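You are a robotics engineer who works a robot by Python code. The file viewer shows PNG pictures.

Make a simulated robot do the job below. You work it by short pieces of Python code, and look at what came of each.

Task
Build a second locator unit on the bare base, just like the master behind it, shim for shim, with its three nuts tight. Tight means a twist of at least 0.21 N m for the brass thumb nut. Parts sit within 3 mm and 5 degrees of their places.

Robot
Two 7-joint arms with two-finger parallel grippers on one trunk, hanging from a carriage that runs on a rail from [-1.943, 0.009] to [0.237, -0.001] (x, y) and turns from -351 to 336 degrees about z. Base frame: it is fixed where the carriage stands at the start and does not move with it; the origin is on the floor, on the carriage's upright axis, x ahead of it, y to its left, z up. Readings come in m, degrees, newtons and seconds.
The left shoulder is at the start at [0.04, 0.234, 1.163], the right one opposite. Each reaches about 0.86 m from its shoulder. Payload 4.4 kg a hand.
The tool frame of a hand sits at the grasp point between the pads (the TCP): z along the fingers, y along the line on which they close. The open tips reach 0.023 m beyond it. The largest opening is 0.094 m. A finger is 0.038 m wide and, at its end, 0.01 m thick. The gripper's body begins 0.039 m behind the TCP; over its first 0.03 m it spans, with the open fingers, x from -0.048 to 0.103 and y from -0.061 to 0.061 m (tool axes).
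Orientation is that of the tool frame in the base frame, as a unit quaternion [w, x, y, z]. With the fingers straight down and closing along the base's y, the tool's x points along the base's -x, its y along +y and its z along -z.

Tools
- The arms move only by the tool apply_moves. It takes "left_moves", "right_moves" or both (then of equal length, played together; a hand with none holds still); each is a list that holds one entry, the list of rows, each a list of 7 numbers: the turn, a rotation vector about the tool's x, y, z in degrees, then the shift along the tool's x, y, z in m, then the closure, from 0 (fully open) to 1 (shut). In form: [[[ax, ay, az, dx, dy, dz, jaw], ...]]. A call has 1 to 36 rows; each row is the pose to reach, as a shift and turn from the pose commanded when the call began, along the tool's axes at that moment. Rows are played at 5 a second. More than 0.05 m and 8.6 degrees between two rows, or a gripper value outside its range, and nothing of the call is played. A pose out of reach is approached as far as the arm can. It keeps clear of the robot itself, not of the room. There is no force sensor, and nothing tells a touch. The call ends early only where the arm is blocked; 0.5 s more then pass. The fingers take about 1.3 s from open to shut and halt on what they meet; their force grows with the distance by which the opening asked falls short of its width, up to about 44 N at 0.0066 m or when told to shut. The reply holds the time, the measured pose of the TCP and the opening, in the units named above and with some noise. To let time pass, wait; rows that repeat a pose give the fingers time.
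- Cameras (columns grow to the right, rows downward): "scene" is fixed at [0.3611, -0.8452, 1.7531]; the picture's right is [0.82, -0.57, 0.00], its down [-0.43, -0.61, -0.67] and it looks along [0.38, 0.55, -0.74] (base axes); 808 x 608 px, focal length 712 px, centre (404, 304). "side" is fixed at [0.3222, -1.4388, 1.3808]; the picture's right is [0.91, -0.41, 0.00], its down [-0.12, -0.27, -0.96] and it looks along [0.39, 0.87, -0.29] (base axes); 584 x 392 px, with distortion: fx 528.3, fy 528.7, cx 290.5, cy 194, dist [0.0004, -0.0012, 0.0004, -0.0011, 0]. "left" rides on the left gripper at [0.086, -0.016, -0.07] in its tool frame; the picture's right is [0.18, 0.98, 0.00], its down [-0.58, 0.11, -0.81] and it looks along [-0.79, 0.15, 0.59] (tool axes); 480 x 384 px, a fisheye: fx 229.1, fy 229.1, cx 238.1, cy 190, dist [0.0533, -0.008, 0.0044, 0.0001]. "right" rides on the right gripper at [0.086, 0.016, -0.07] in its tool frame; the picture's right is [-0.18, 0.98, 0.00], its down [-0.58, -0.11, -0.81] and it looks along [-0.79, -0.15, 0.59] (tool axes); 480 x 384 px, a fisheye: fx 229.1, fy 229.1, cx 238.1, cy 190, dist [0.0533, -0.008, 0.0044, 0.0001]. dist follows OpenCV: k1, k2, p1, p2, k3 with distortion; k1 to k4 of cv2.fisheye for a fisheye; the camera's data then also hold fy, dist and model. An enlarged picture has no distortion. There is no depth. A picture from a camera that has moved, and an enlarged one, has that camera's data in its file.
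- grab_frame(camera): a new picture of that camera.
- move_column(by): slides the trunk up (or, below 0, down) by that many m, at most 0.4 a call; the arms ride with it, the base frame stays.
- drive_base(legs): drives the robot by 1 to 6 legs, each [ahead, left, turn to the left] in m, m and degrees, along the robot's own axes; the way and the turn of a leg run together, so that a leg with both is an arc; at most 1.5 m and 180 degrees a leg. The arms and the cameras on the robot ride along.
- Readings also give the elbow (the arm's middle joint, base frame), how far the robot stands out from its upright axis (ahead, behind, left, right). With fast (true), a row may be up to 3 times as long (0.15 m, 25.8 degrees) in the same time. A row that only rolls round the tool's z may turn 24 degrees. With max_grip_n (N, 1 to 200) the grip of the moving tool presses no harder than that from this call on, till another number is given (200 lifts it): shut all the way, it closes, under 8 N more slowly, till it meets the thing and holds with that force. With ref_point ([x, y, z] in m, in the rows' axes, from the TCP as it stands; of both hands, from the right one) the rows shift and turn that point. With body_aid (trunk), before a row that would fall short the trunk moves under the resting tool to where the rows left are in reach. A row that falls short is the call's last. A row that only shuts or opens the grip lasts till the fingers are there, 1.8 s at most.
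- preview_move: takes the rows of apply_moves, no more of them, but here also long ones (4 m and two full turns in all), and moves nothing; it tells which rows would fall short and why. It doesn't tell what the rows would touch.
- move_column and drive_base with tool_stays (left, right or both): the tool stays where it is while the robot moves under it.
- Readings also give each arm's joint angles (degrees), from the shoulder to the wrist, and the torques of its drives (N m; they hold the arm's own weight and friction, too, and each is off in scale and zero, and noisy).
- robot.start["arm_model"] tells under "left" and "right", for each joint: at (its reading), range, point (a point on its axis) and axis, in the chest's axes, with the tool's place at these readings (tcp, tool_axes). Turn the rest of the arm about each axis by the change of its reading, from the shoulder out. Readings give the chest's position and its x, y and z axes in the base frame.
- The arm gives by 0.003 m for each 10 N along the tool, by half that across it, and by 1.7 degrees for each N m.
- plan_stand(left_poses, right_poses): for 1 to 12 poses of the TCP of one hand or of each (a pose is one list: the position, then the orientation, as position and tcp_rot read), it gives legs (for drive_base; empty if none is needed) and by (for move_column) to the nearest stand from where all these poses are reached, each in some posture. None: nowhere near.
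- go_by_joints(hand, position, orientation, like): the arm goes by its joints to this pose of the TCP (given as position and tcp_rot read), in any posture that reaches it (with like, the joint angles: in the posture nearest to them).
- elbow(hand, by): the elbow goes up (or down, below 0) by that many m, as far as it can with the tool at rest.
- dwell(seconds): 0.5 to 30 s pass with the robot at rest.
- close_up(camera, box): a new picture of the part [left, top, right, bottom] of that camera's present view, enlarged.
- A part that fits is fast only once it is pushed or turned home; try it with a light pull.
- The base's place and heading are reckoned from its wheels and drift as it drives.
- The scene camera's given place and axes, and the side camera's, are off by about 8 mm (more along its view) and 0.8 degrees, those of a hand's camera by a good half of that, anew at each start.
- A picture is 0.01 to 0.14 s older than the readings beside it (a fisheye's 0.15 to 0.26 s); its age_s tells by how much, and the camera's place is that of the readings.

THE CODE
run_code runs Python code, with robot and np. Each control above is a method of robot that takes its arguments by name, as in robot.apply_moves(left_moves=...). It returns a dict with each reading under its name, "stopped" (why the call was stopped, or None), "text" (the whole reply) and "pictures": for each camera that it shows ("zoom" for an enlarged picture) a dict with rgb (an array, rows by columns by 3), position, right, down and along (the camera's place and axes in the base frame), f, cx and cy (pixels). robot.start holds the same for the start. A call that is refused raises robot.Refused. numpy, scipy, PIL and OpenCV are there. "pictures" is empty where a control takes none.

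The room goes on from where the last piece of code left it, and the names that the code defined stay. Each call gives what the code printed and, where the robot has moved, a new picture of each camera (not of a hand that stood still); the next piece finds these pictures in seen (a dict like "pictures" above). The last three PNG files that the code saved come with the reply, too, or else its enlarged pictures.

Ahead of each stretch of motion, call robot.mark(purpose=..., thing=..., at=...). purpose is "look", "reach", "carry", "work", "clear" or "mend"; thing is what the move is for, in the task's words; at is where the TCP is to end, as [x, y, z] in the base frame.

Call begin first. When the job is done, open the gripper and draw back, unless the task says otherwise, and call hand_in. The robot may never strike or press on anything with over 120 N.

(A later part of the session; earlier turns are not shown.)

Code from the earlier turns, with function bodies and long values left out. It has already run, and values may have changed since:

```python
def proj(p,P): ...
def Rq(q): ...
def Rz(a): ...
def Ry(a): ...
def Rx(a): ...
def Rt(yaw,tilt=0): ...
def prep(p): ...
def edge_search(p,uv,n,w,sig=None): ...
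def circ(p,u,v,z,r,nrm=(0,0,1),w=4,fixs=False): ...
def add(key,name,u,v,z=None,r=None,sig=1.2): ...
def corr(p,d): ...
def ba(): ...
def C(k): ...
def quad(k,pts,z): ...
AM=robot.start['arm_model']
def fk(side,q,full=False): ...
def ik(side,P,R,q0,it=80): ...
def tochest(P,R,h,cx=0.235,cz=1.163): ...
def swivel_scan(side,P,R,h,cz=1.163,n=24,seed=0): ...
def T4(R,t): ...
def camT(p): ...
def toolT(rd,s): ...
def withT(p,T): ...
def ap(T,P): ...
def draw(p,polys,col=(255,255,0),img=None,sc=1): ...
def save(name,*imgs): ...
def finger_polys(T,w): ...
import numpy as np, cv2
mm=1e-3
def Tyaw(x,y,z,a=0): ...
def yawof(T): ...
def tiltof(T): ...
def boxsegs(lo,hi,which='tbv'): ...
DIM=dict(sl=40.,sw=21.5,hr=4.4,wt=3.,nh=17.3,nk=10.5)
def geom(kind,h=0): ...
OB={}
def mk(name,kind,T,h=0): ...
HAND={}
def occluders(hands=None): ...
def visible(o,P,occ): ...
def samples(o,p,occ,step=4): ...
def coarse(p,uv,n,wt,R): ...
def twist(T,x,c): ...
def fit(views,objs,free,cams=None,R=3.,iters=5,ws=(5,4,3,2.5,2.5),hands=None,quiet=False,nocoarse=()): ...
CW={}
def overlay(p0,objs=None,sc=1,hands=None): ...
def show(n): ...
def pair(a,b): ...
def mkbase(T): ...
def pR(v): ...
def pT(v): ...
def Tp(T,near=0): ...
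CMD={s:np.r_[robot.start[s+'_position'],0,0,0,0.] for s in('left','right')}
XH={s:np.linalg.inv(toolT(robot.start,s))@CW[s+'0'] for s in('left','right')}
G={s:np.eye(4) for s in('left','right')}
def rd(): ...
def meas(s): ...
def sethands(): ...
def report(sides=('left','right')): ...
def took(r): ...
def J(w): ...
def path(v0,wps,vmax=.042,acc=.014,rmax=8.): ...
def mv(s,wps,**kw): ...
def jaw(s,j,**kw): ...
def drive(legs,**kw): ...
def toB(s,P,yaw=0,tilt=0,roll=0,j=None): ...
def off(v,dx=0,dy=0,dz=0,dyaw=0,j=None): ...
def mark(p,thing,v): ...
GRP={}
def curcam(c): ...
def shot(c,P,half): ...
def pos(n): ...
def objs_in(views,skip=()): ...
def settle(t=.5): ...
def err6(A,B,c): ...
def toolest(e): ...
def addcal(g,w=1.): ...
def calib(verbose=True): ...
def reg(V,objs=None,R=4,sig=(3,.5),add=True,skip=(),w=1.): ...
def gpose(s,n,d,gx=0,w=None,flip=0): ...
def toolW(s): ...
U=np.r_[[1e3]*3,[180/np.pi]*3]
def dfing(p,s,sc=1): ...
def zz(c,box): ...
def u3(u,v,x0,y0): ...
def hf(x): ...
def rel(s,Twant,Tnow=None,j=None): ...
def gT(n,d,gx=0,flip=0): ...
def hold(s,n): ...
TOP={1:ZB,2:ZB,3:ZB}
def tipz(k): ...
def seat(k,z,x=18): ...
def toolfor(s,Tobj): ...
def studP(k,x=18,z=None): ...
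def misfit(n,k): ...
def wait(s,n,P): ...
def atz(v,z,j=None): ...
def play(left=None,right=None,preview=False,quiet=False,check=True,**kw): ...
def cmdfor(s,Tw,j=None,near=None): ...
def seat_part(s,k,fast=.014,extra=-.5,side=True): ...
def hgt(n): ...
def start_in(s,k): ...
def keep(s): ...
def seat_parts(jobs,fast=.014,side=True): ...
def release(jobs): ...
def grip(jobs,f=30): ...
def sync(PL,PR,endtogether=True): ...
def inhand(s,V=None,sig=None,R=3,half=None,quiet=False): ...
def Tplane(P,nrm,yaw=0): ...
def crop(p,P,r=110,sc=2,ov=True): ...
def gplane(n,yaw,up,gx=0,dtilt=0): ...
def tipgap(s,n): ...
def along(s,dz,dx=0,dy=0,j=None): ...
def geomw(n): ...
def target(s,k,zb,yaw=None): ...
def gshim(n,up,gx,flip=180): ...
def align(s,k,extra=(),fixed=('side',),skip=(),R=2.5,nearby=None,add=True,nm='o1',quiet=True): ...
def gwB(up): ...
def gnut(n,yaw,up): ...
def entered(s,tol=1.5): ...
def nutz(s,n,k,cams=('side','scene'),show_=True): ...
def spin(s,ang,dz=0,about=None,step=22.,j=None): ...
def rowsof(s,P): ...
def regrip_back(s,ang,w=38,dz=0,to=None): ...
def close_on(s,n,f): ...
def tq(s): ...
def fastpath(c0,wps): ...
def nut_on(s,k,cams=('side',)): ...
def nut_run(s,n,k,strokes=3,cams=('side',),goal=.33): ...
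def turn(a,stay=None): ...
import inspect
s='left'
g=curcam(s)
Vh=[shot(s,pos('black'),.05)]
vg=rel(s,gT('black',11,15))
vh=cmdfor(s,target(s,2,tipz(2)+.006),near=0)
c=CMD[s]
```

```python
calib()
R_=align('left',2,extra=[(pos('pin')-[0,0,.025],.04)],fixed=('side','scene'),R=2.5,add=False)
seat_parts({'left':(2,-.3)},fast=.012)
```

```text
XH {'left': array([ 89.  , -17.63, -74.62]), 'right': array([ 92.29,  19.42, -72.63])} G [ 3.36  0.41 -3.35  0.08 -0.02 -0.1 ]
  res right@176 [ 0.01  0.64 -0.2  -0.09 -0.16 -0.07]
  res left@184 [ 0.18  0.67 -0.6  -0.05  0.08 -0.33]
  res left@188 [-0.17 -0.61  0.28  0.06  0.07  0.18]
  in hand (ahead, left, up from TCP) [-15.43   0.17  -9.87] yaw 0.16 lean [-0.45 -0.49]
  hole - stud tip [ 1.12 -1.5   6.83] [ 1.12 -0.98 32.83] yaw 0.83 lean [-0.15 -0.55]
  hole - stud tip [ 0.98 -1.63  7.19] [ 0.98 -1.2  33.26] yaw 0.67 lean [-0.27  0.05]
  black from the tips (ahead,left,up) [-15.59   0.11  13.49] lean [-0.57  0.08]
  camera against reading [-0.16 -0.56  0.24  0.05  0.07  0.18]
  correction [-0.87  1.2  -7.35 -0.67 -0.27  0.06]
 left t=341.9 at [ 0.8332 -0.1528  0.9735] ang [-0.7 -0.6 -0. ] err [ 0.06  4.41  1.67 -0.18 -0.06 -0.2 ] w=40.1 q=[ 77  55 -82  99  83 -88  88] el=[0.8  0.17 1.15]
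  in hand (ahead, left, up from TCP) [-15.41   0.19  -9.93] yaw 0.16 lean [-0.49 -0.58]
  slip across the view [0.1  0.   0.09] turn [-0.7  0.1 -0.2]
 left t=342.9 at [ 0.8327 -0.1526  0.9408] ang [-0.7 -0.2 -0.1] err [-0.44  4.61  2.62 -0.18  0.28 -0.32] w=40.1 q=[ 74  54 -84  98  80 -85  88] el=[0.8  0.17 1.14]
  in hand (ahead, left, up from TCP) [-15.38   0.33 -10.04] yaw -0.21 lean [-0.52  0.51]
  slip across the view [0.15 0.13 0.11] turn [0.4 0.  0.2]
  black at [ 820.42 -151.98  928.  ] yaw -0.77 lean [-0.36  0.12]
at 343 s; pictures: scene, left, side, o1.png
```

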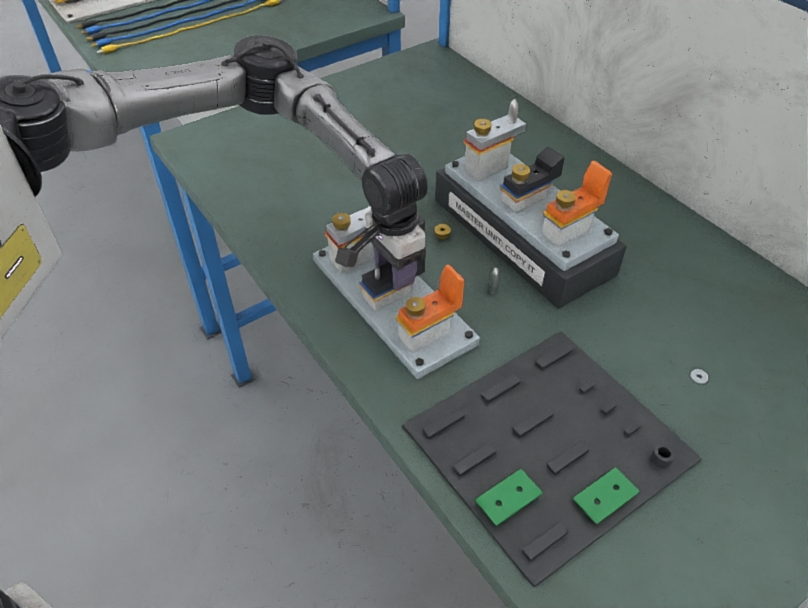

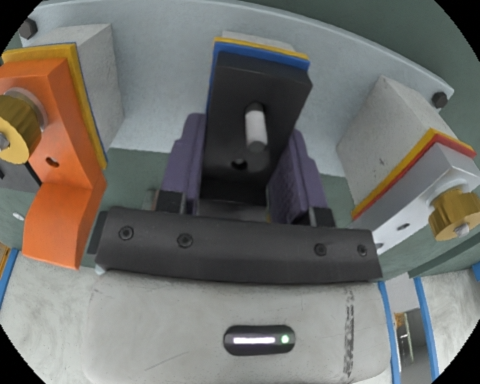

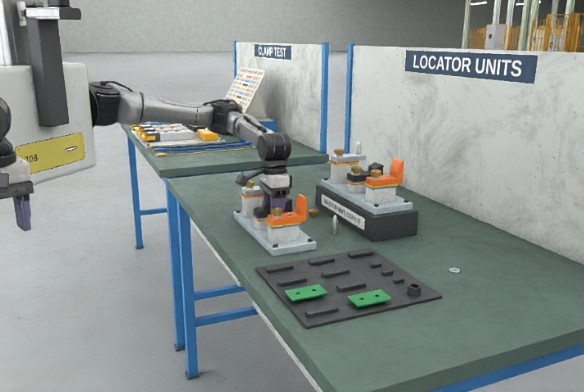

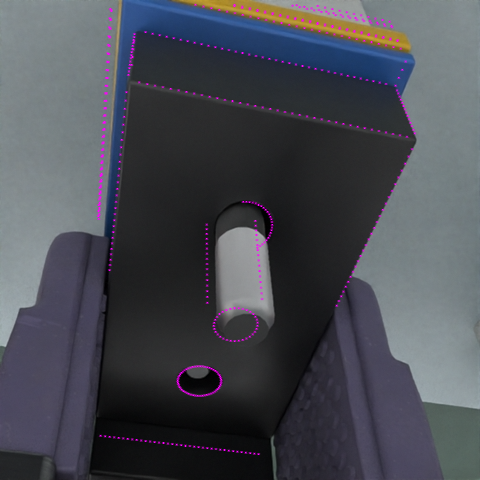

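```python
release({'left':(56,2)})
print(TOP)
V=[shot('scene',pos('wC'),.025),shot('side',pos('wC'),.025)]
save('o1',*[overlay(p) for p in V])
print(pos('wC'),OB['wC']['T'][:3,2],DIM)
q=np.array(rd()['right_joint angles'])
for j4 in (2,6,10,15,20,25,30,40):
    q[3]=j4;P,R,pts,ax=fk('right',q,True);print(j4,np.linalg.norm(P-R[:,2]*.162-np.array([.04,-.234,0])).round(4),end=' | ')
print();print(AM['right']['point'],AM['right']['range'])
def gwash(az,t,up=0.,wx=.0185):
    R=pR([0,0,0,az+180,-t,0]);C=pos('wC').copy();C[2]+=(-DIM['wt']+up)*mm
    return T4(R,C-R@np.array([-wx,0,.023]))
for h in (40,45,50):
  for cz in (1.03,1.06,1.09):
    row=[]
    for t in (48,50,52,55):
        sh=np.array([.2336,-.0005,cz])+Rz(h)@[.04,-.234,0];d=pos('wC')-sh;az=np.degrees(np.arctan2(d[1],d[0]))
        T=np.linalg.inv(G['right'])@gwash(az,t);w=T[:3,3]-T[:3,2]*.162;row.append(np.linalg.norm(w-sh).round(4))
    print(h,cz,'az %.1f'%az,row)
```

```text
{1: np.float64(0.9625199465353339), 2: 0.9267000000000001, 3: 0.9436}
[ 1.1277 -0.5583  0.8598] [0. 0. 1.] {'sl': 40.0, 'sw': 22.0, 'hr': 4.4, 'wt': 3.1, 'nh': 17.3, 'nk': 10.5}
2 0.7013 | 6 0.7027 | 10 0.7031 | 15 0.7025 | 20 0.7006 | 25 0.6973 | 30 0.6927 | 40 0.6797 | 
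[[0.04, -0.1614, 0.0], [0.04, -0.2343, 0.0], [0.0971, -0.3294, 0.0181], [0.25, -0.5358, 0.079], [0.3014, -0.4599, 0.1375], [0.3598, -0.2682, 0.2315], [0.3598, -0.2682, 0.1765]] [[-66.0, 170.0], [-23.0, 147.0], [-147.0, 147.0], [2.0, 144.0], [-164.0, 164.0], [-115.0, 115.0], [-172.0, 172.0]]
40 1.03 az -29.6 [np.float64(0.6929), np.float64(0.6884), np.float64(0.6841), np.float64(0.678)]
40 1.06 az -29.6 [np.float64(0.6949), np.float64(0.6906), np.float64(0.6865), np.float64(0.6808)]
40 1.09 az -29.6 [np.float64(0.6982), np.float64(0.6942), np.float64(0.6903), np.float64(0.6849)]
45 1.03 az -31.0 [np.float64(0.6902), np.float64(0.6857), np.float64(0.6814), np.float64(0.6754)]
45 1.06 az -31.0 [np.float64(0.6922), np.float64(0.688), np.float64(0.6839), np.float64(0.6782)]
45 1.09 az -31.0 [np.float64(0.6956), np.float64(0.6915), np.float64(0.6876), np.float64(0.6823)]
50 1.03 az -32.4 [np.float64(0.6898), np.float64(0.6853), np.float64(0.681), np.float64(0.675)]
50 1.06 az -32.4 [np.float64(0.6919), np.float64(0.6876), np.float64(0.6835), np.float64(0.6778)]
50 1.09 az -32.4 [np.float64(0.6952), np.float64(0.6911), np.float64(0.6873), np.float64(0.6819)]
at 344 s; pictures: scene, left, side, o1.png
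```

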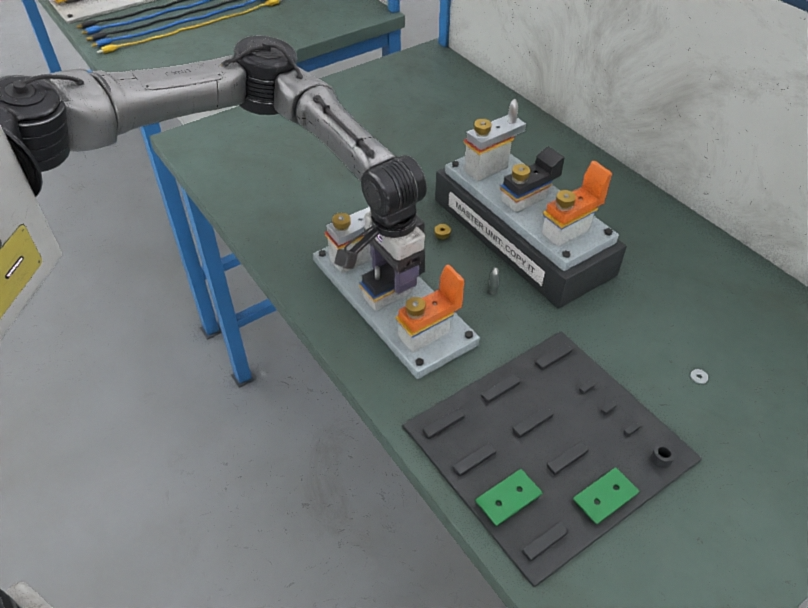

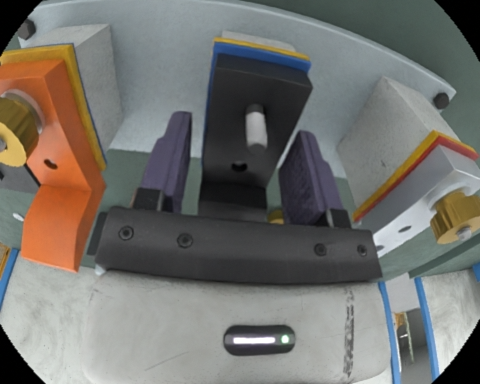

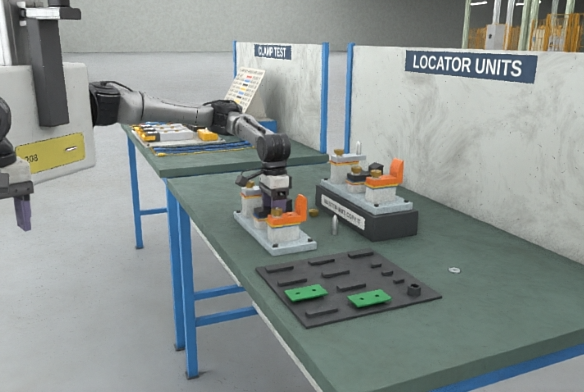

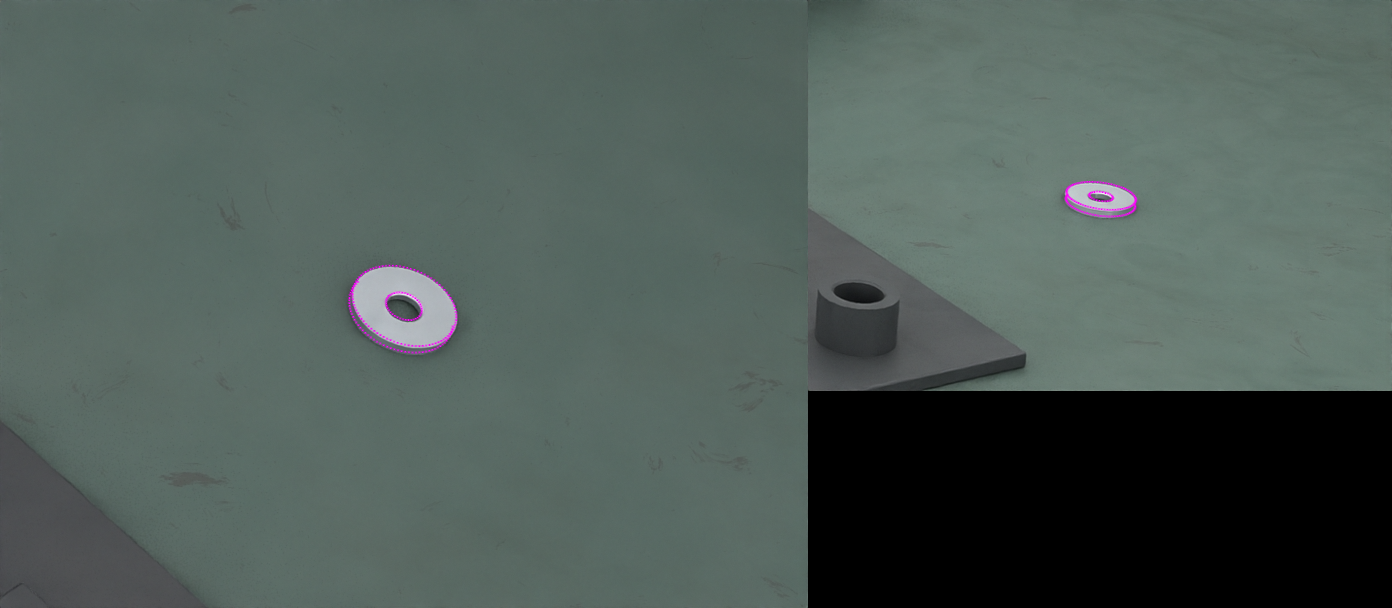

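```python
c=CMD['left'];eL=np.array([0.70,-0.14,1.15,-45,0,0,c[6]])
mark('clear','black locator',eL)
PL=path(c,[(atz(c,1.05),.04,.035),(eL,0,.042)])
ax0=np.array([.2336,-.0005,0]);p=ax0+Rz(-90)@(np.array([.852,-.33,1.10])-ax0)
PR=path(CMD['right'],[(np.r_[p,-301,-22,0,J(44)],0,.042)])
print(len(PL),len(PR),p)
play(left=PL,right=PR)
mark('reach','washer',cmdfor('right',gwash(-31,50),near=-211))
turn(90)
```

```text
12 11 [-0.0959 -0.6189  1.1   ]
 left t=347.6 at [ 0.6998 -0.1379  1.151 ] ang [-45.    0.1  -0.1] err [-0.2   2.1   1.   -0.03  0.15 -0.06] w=55.9 q=[  95   54  -76  122  102 -103   70] el=[0.8  0.16 1.23]
 right t=347.6 at [-0.0966 -0.6194  1.1029] ang [-300.9  -21.8    0.2] err [-0.7  -0.5   2.9   0.12  0.21  0.16] w=44.0 q=[  90  122  -81  120 -107   91   72] el=[-0.27 -0.31  1.21]
carriage [  0.2323  -0.0035 -45.2   ] -> [ 0.2308 -0.0047 45.7   ] [0.2324, -0.0007, 1.2035] None
 left t=352.2 at [0.3637 0.4659 1.152 ] ang [45.6  0.3  0.1] err [-2.06 -2.13  2.   -0.26  0.3   0.12] w=55.9 q=[  95   54  -76  122  102 -103   70] el=[0.06 0.56 1.23]
 right t=352.2 at [ 0.8557 -0.3239  1.1019] ang [-210.2  -21.8    0.2] err [-1.4  -3.65  1.9  -0.08  0.21  0.22] w=44.0 q=[  90  122  -81  120 -107   91   72] el=[ 0.55 -0.49  1.21]
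at 352 s; pictures: scene, right, left, side
```

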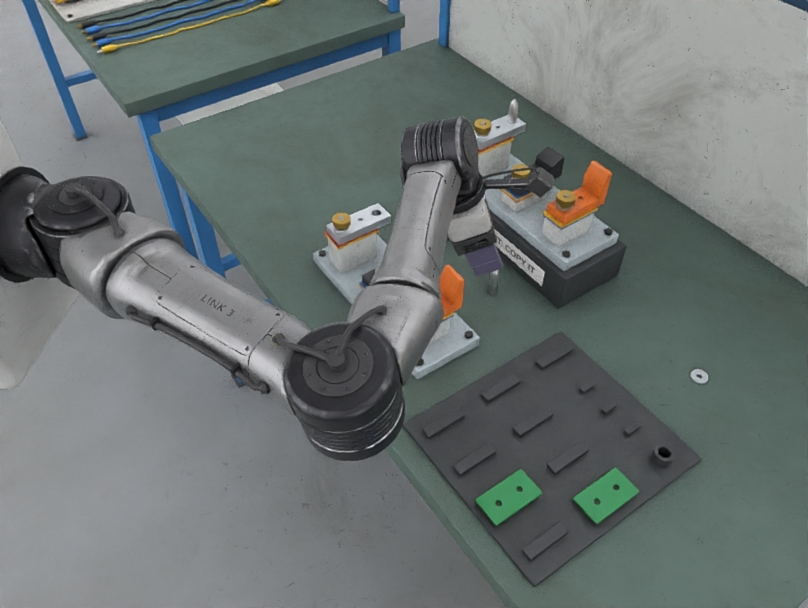

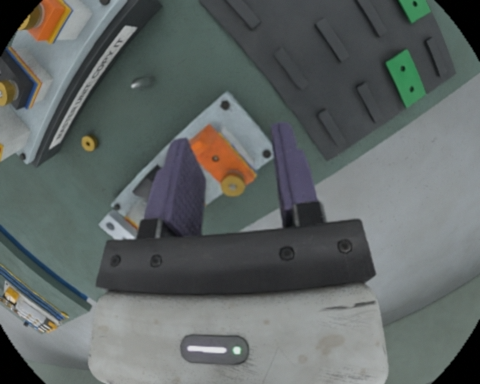

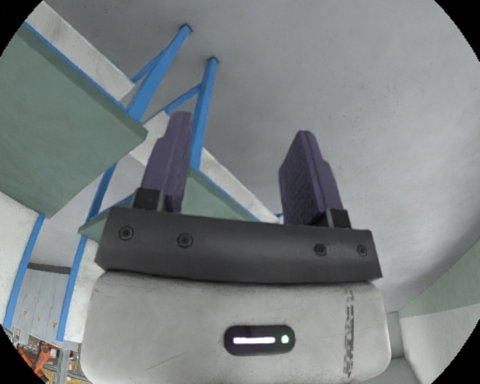

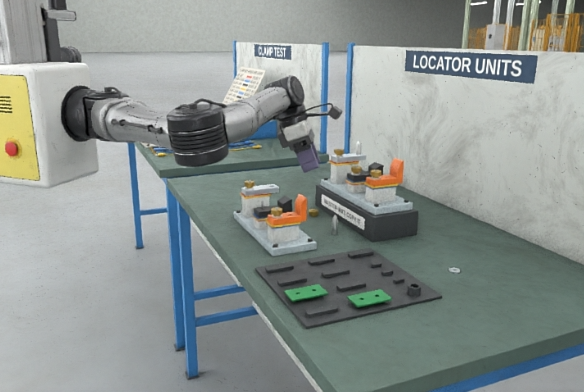

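```python
s='right';g=curcam(s)
V=[shot(s,studP(3,z=40),.075),shot(s,pos('nut3'),.06),shot(s,pos('g1'),.06),shot(s,pos('g2'),.06),shot(s,pos('pin')-[0,0,.03],.05)]
save('o2',*[overlay(p) for p in V[:4]])
reg(V,R=8,sig=(5,.5));calib()
save('o1',*[overlay(p) for p in V[:4]])
print(list(OB))
```

```text
right/mid n76 52%; right/orange n145 91%; right/y1 n86 46%; right/bl2 n87 47%; right/nut2 n172 83%; right/wA n76 76%; right/nut3 n180 94%; right/g1 n192 93%; right/g1 n54 94%; right/g2 n128 99%; right/pin n117 47%
   right@194 d [ 0.27 -1.98  1.58  0.09  0.13  0.11] sd [0.13 0.09 0.04 0.02 0.04 0.01]
 XH {'left': array([ 89.01, -17.63, -74.6 ]), 'right': array([ 92.32,  19.42, -72.63])} G [ 3.38 -1.12 -3.33  0.08 -0.02 -0.01]
  res left@184 [ 0.19  0.68 -0.61 -0.05  0.08 -0.33]
  res left@188 [-0.19 -0.57  0.28  0.06  0.07  0.17]
  res right@194 [ 0.   -0.03  1.09  0.06  0.13  0.01]
['tall', 'mid', 'short', 'silver', 'orange', 'black', 'y1', 'y2', 'y3', 'r1', 'bl1', 'bl2', 'g1', 'g2', 'nut1', 'nut2', 'nut3', 'pin', 'base', 'r2', 'wA', 'wB', 'wC']
at 352 s; pictures: o2.png, o1.png
```

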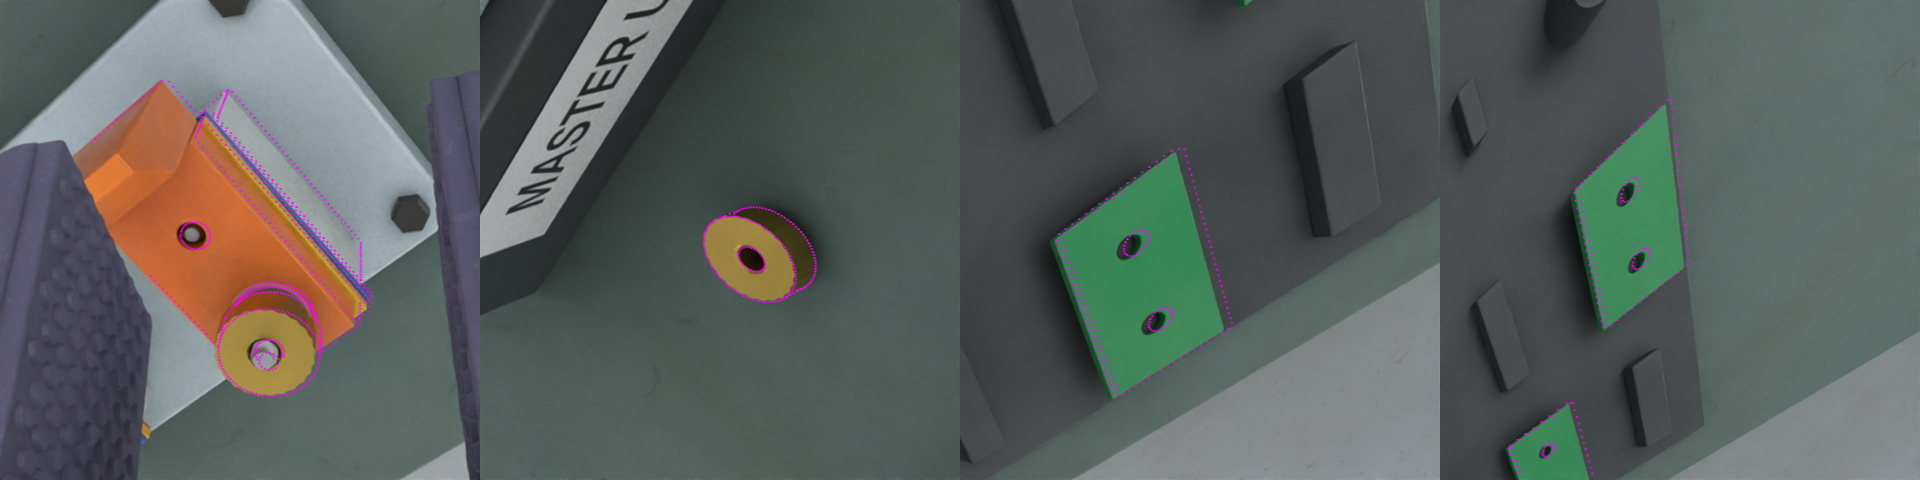

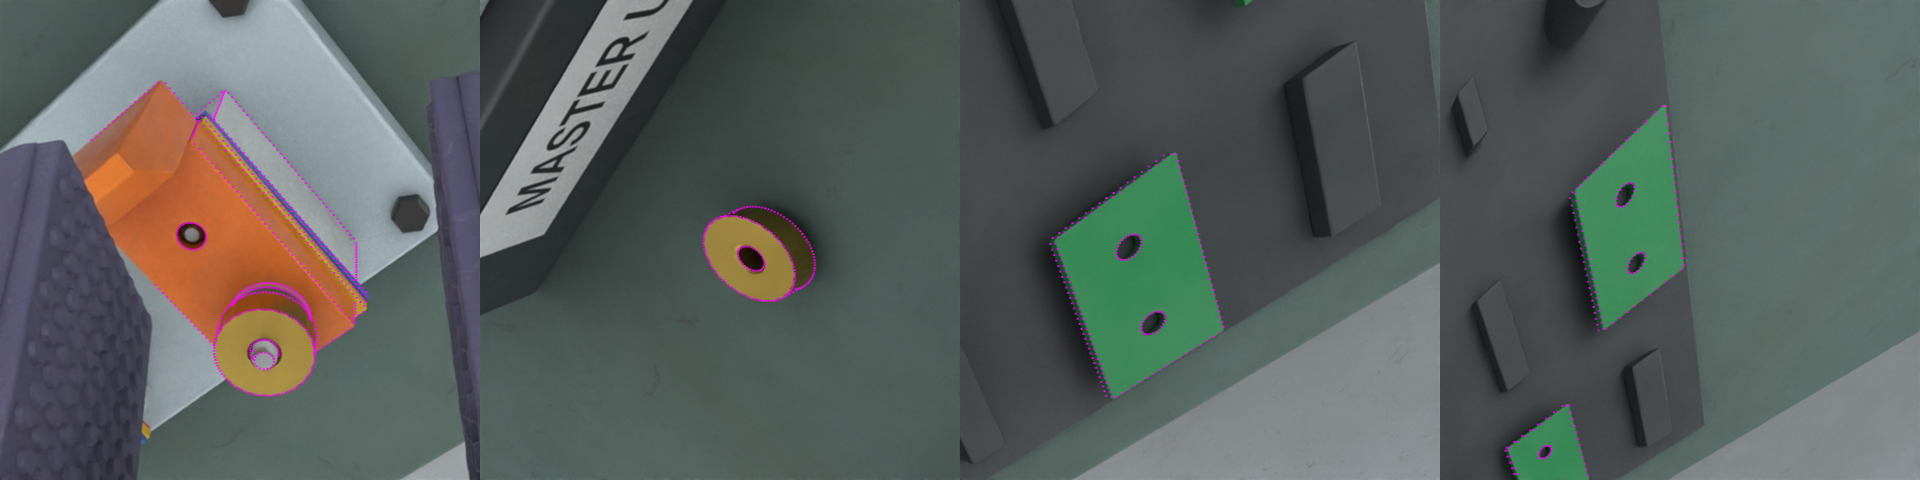

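```python
CMD['right'][:2]+=[-.0019,-.0029];CMD['left'][:2]+=[-.002,-.002]
AZ=-31.2;TL=50
vg=cmdfor(s,gwash(AZ,TL),J(42),near=-211);print(vg)
vh=off(vg,dz=140+22)
P=path(CMD[s],[(vh,0,.042)]);print(len(P))
play(right=P,preview=True)
try: play(right=path(CMD[s],[(vh,0,.042),(off(vh,dz=-26,dx=3,dy=-2),0,.042)]),preview=True)
except Exception as e: print(e)
mark('reach','washer',vg)
play(right=P)
```

```text
[   1.1195   -0.5541    0.8895 -211.0868  -50.025     0.1286    0.5532]
12
12 rows: every row is in reach
14 rows: every row is in reach
 right t=355.2 at [ 1.1181 -0.557   1.0526] ang [-210.5  -50.     0.9] err [-1.42 -2.85  1.14  0.54  0.04  0.74] w=42.3 q=[  86   93  -99   36 -104   37   33] el=[ 0.7  -0.4   1.19]
at 355 s; pictures: scene, right, side
```

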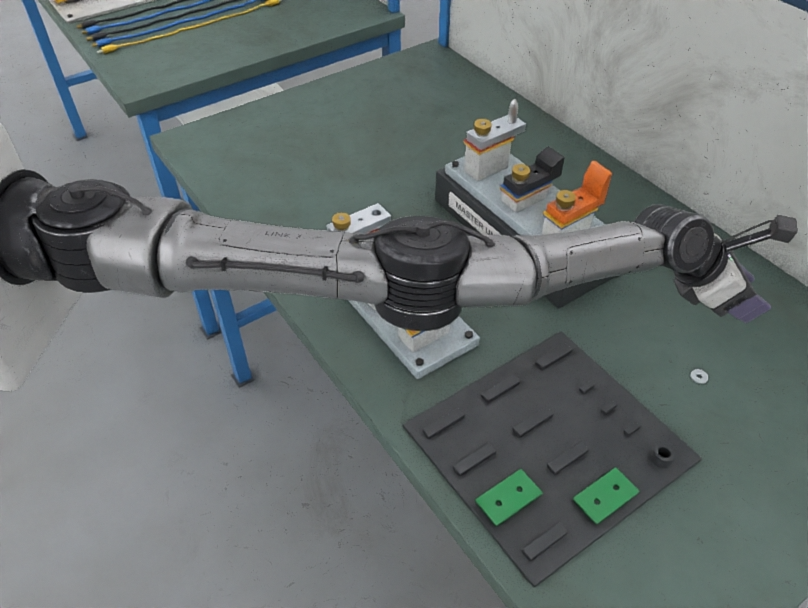

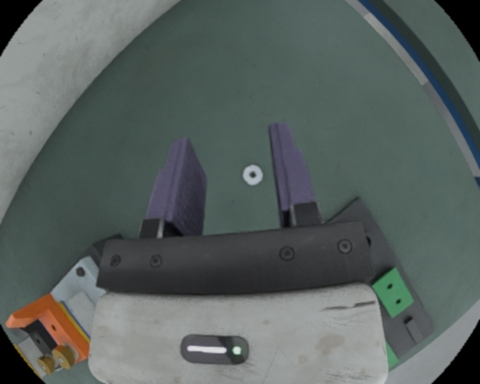

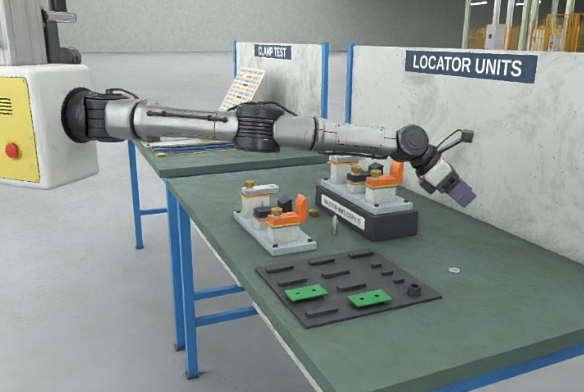

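```python
z0=rd()['chest position'][2]
r=robot.move_column(by=-.14);took(r);settle();dzc=rd()['chest position'][2]-z0;print(r.get('stopped'),dzc)
for k in CMD: CMD[k][2]+=dzc
report()
g=curcam(s)
Vh=[shot(s,pos('wC'),.03)];F=[shot('side',pos('wC')+[-.01,0,.02],.04),shot('scene',pos('wC')+[0,0,.02],.04)]
save('o1',overlay(Vh[0]),overlay(F[0]),overlay(F[1]))
```

```text
None -0.13959999999999995
 left t=358.0 at [0.3636 0.4662 1.0125] ang [45.6  0.4  0.1] err [-0.16  0.17  2.1  -0.26  0.41  0.08] w=55.9 q=[  95   54  -76  121  102 -104   70] el=[0.06 0.57 1.09]
 right t=358.0 at [ 1.1191 -0.5571  0.9139] ang [-210.4  -49.9    0.8] err [-0.42 -2.95  2.04  0.64  0.15  0.7 ] w=42.3 q=[  85   93  -99   36 -104   37   33] el=[ 0.7  -0.39  1.06]
at 358 s; pictures: scene, right, left, side, o1.png
```

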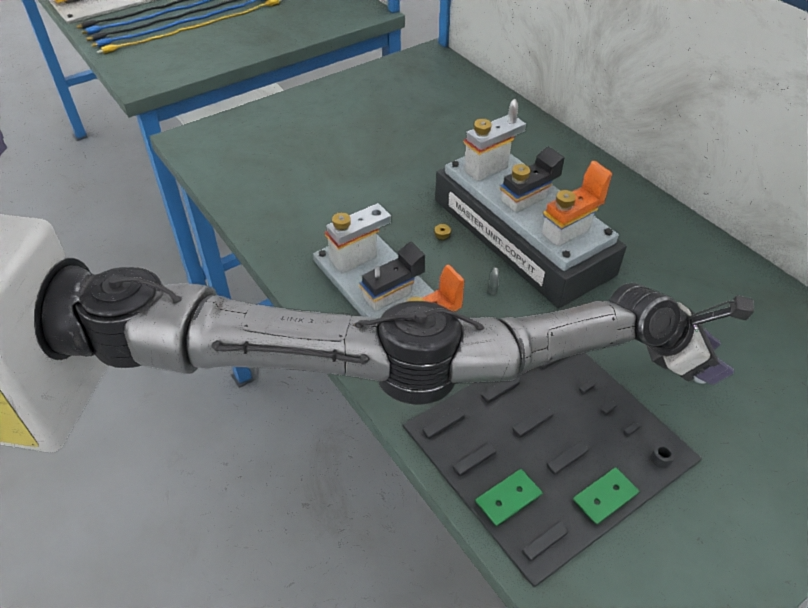

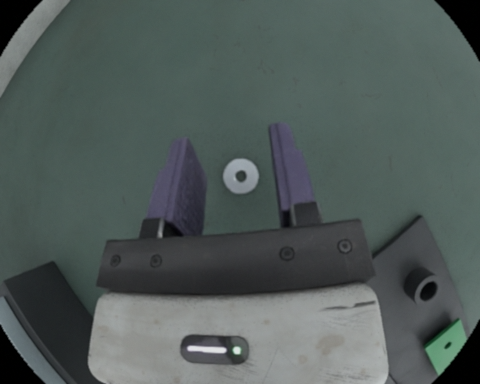

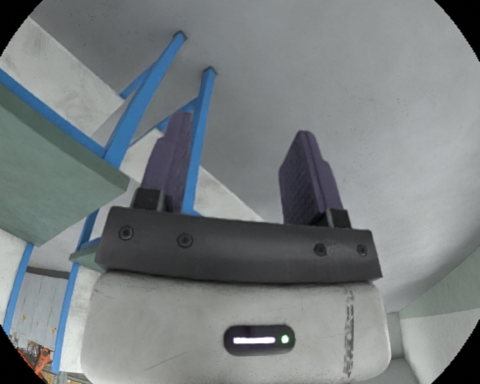

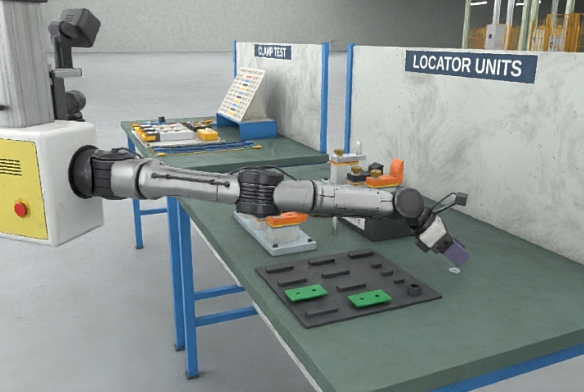

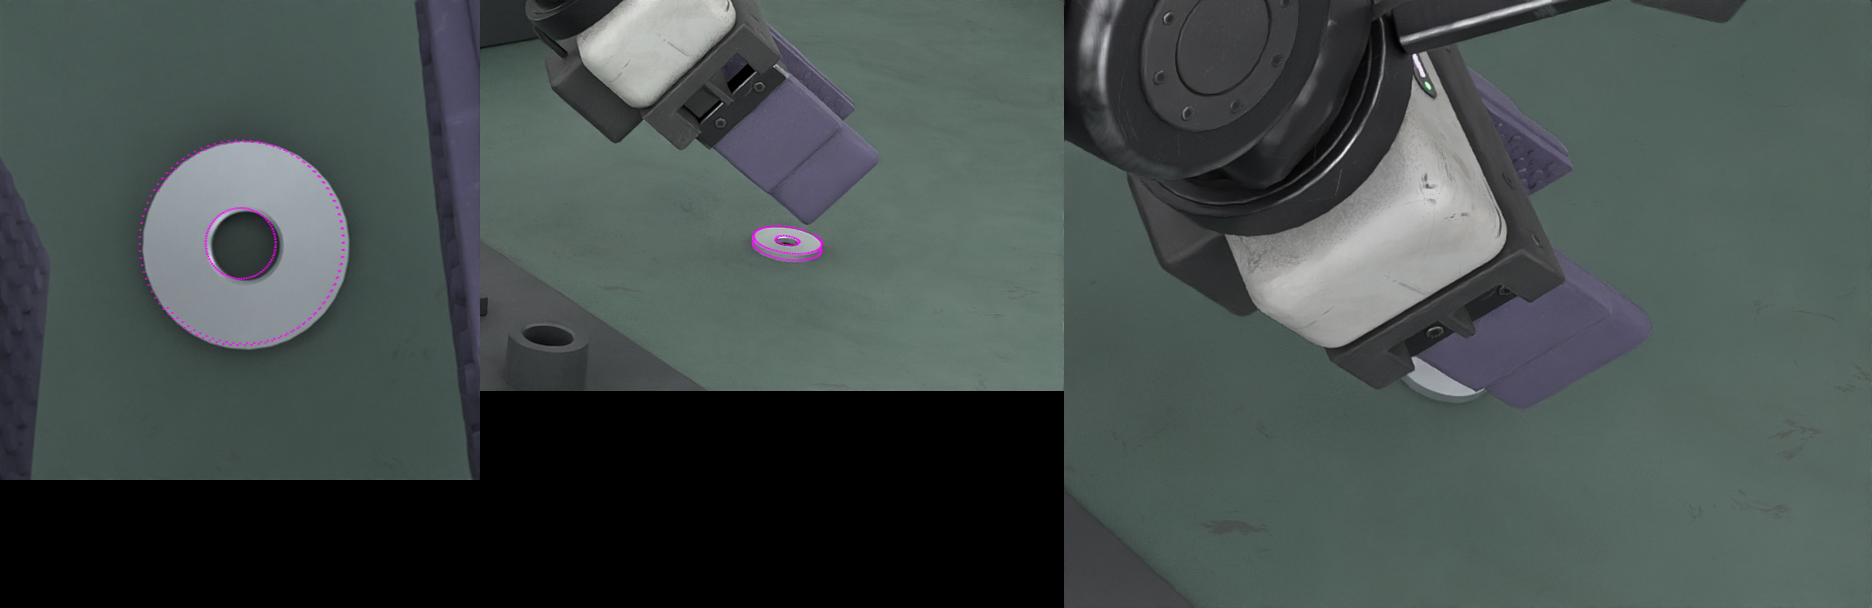

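```python
V2=[shot(s,pos('g2'),.07)]
fit(Vh+V2,['wC','g2','g1'],{}, {g:([2,2,2,.12,.12,.12],HAND[s][0][:3,3])},R=3)
print('camera against reading',(err6(CW[g],G[s]@toolest(GRP[g])@XH[s],HAND[s][0][:3,3])*U).round(2))
Tt=toolW(s);print(Tp(Tt,-211))
def drawpts(p,pts,sc=2,col=(255,255,0),lines=()):
    im=cv2.resize(p['rgb'],None,fx=sc,fy=sc,interpolation=cv2.INTER_CUBIC);pp=withT(p,CW[p['grp']])
    for L in lines:
        for a,b in zip(L[:-1],L[1:]):
            for t in np.linspace(0,1,16):
                u=(np.array(proj(pp,a+(b-a)*t))+.5)*sc-.5;cv2.circle(im,(int(round(u[0])),int(round(u[1]))),1,col,-1)
    return im
def finger(Tt,y,x0=.019,z1=.023): return [ap(Tt,[x,y,z]) for x,z in((-x0,-.01),(-x0,z1),(x0,z1),(x0,-.01))]
w=rd()['right_gripper_width']/2
L=[finger(Tt,sg*y) for sg in(1,-1) for y in(w,w+.01)]
cp=ap(Tt,[-.005,0,.015])
F=[shot('side',cp,.01),shot('scene',cp,.01)];Vf=[shot(s,ap(Tt,[0,0,.02]),.042)]
ims=[drawpts(p,[],2,lines=L) for p in F+Vf]
save('o1',ims[0]);save('o2',ims[1]);save('o3',ims[2])
```

```text
right/wC n249 67%; right/g2 n94 92%
   right@197 d [ 0.85  0.53 -1.74 -0.12  0.17 -0.03] sd [0.05 0.1  0.16 0.11 0.04 0.02]
camera against reading [ 0.98  0.16 -1.95 -0.13  0.2   0.07]
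[   1.1232   -0.5578    0.9084 -210.3651  -49.7628    0.9915]
at 358 s; pictures: o1.png, o2.png, o3.png
```

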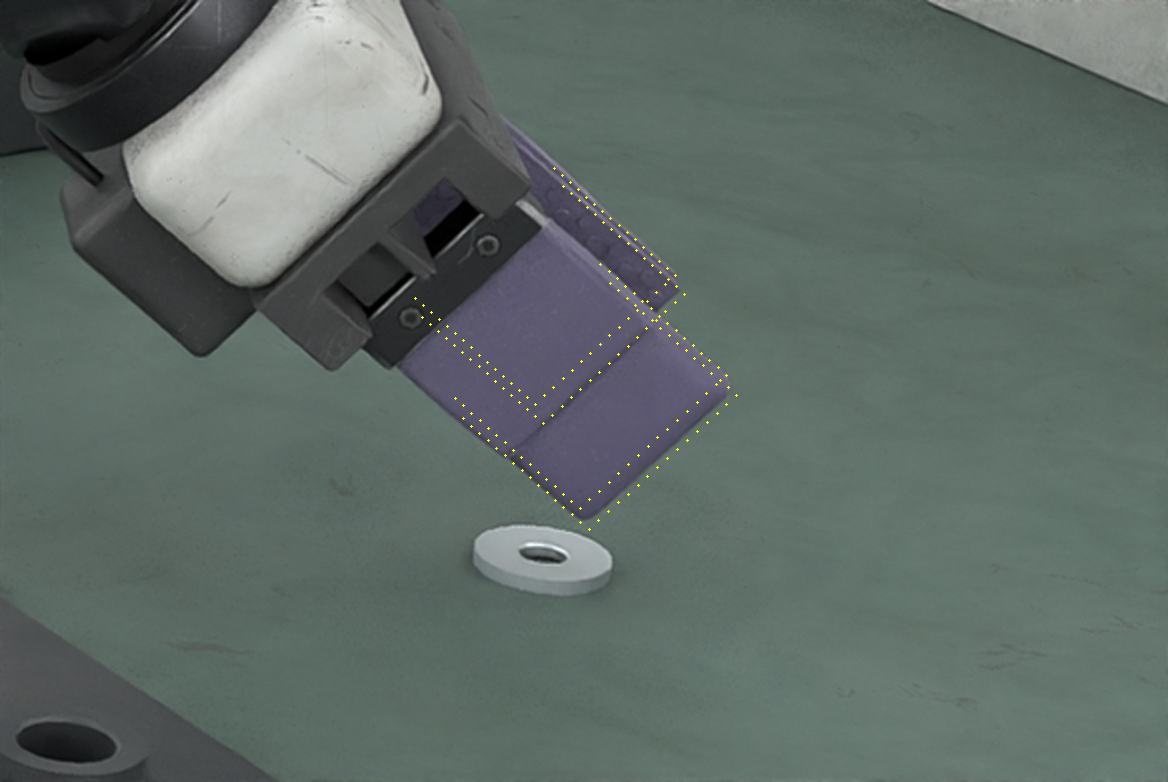

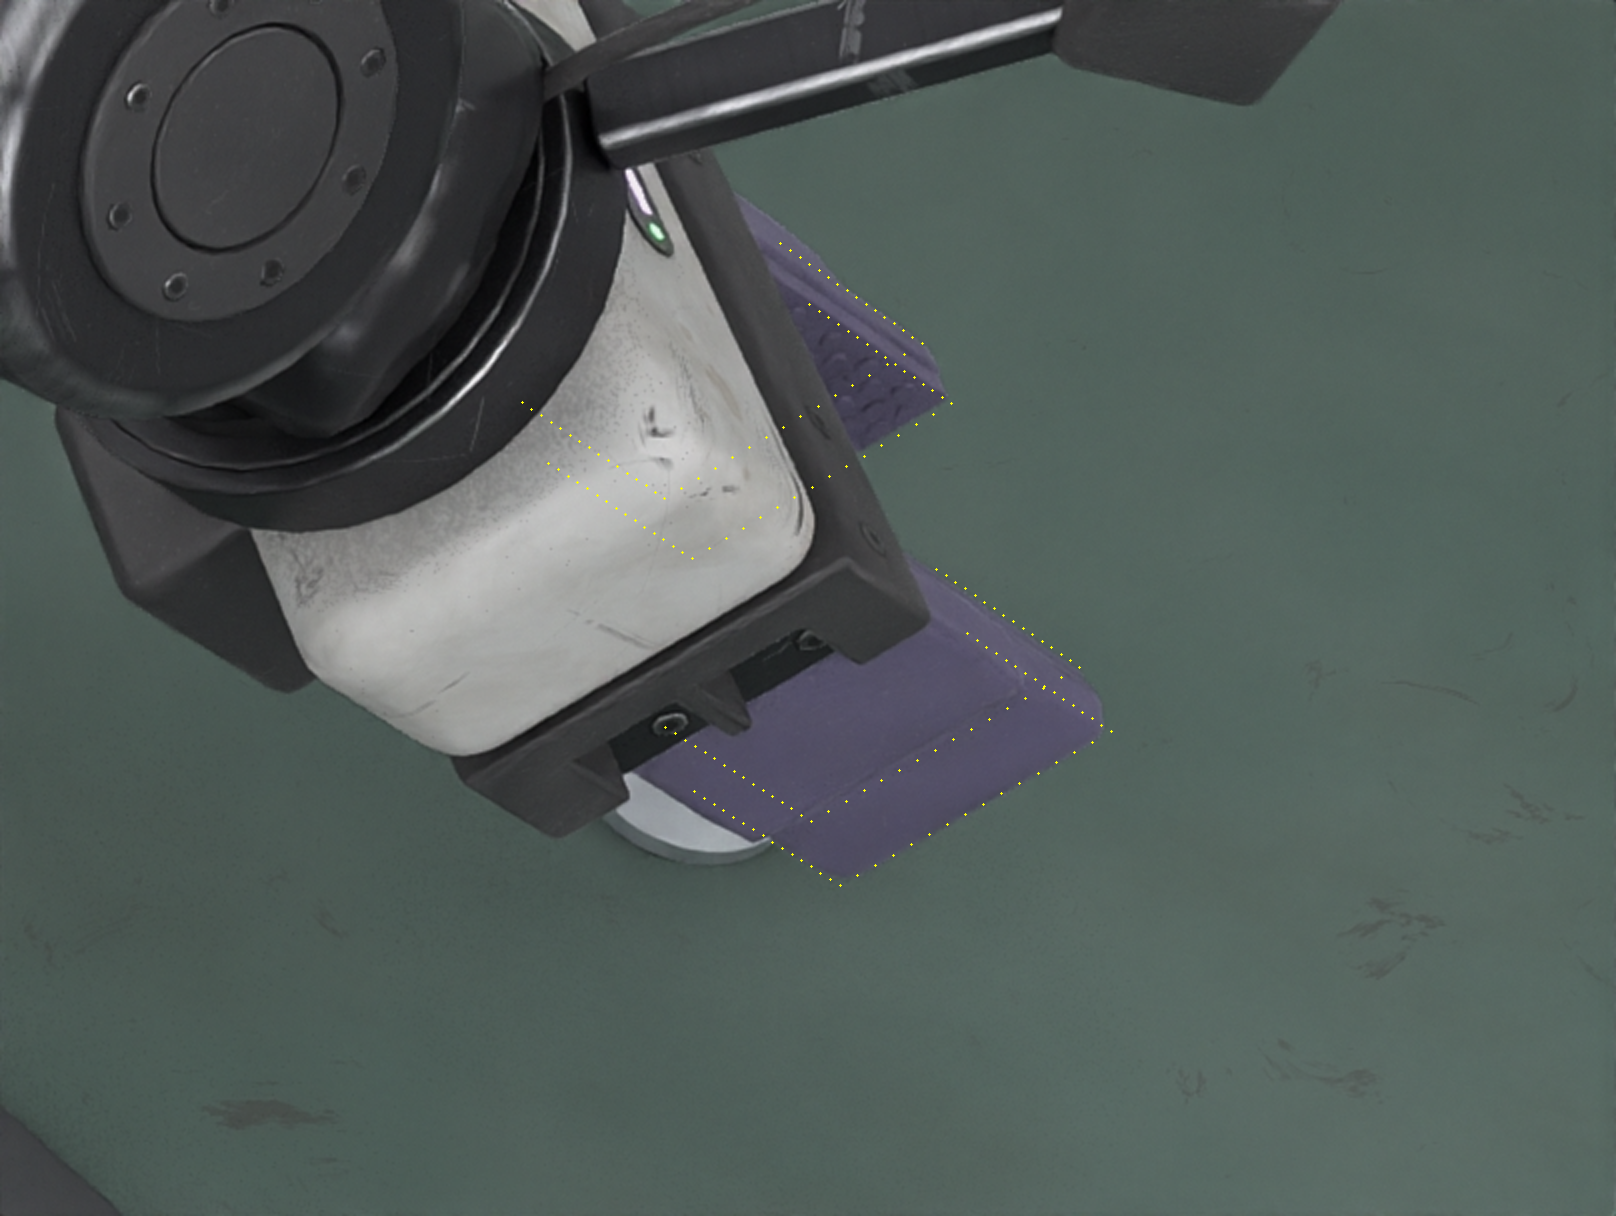

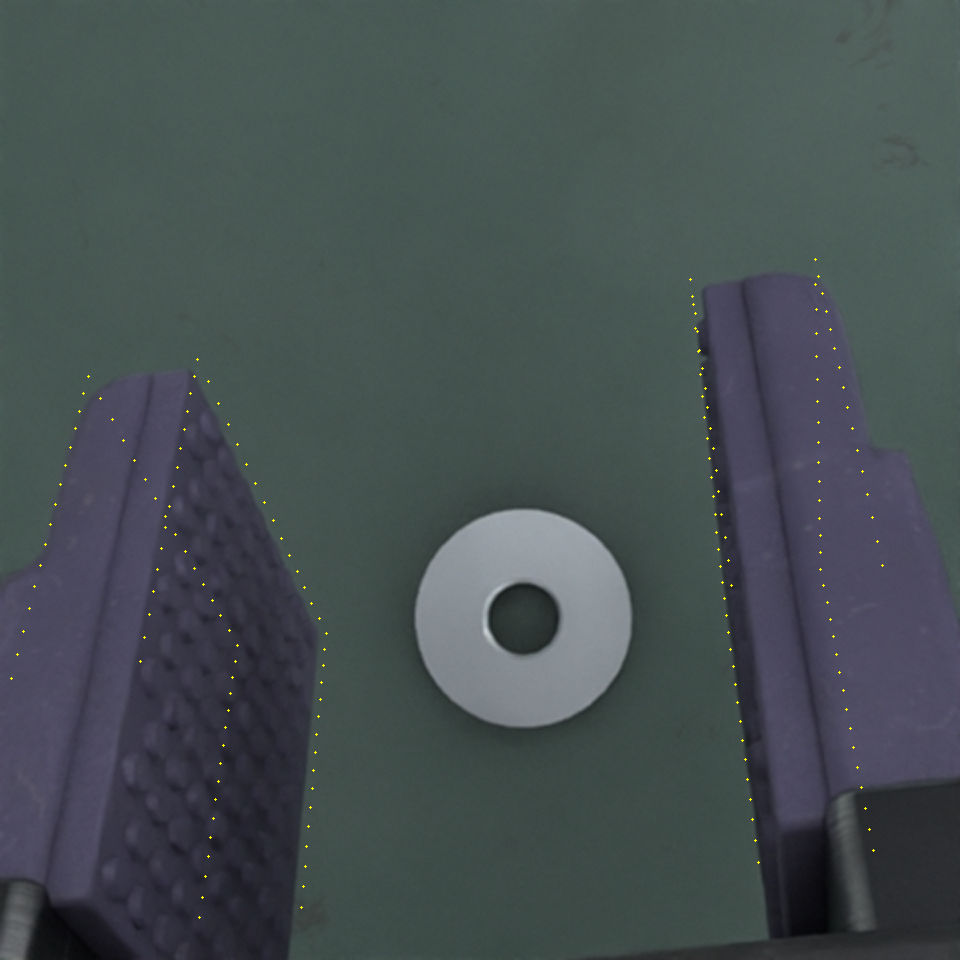

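```python
def corner(s,n='wC',wx=.019):
    Tt=toolW(s);F_=Rz(AZ);C=pos(n).copy();w=rd()[s+'_gripper_width']/2
    o=[F_.T@(ap(Tt,[-wx,y,.023])-C)*1000+[0,0,DIM['wt']] for y in(0,.013,-.013)]
    print('  corner from the washer (ahead,left,above its underside)',o[0].round(2),'heights',round(o[1][2],2),round(o[2][2],2),'tool',Tp(Tt,-211)[3:].round(2));return o[0]
corner(s)
v=rel(s,gwash(AZ,TL,up=3.5,wx=.019),j=J(35));print(v-CMD[s])
mv(s,[(off(v,dz=6),.003,.008),(v,0,.004)]);settle()
def lookw():
    global g
    g=curcam(s);Vh=[shot(s,pos('wC'),.025)];V2=[shot(s,pos('g2'),.07)]
    fit(Vh+V2,['wC','g2','g1'],{}, {g:([2,2,2,.12,.12,.12],HAND[s][0][:3,3])},R=3)
    print('camera against reading',(err6(CW[g],G[s]@toolest(GRP[g])@XH[s],HAND[s][0][:3,3])*U).round(2))
    o=corner(s);Tt=toolW(s);w=rd()['right_gripper_width']/2;L=[finger(Tt,sg*y) for sg in(1,-1) for y in(w,w+.01)]
    F=shot('side',pos('wC'),.01);im=drawpts(F,[],3,lines=L)[300:850,550:1250]
    save('o1',drawpts(Vh[0],[],1,lines=L),im,cv2.resize(F['rgb'],None,fx=3,fy=3,interpolation=cv2.INTER_CUBIC)[300:850,550:1250]);return o
lookw()
```

```text
corner from the washer (ahead,left,above its underside) [ 1.2 -2.2 22.3] heights 22.44 22.15 tool [-210.37  -49.76    0.99]
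[-0.0002  0.0023 -0.0188 -0.8345 -0.2384 -0.9914  0.0745]
 right t=359.7 at [ 1.1176 -0.5556  0.8944] ang [-212.   -49.9   -0.6] err [-1.76 -3.71  1.37 -0.1   0.33  0.28] w=35.0 q=[  83   93 -102   37 -101   34   36] el=[ 0.7  -0.39  1.05]
  right/wC n248 64%; right/g2 n119 88%
   right@199 d [ 1.84  2.04 -0.58 -0.19  0.28 -0.  ] sd [0.03 0.06 0.13 0.1  0.04 0.02]
camera against reading [ 1.65  1.36 -0.16 -0.22  0.22  0.05]
  corner from the washer (ahead,left,above its underside) [-0.68  0.54  3.98] heights 3.93 4.03 tool [-211.86  -50.02   -0.35]
at 360 s; pictures: scene, right, side, o1.png
```

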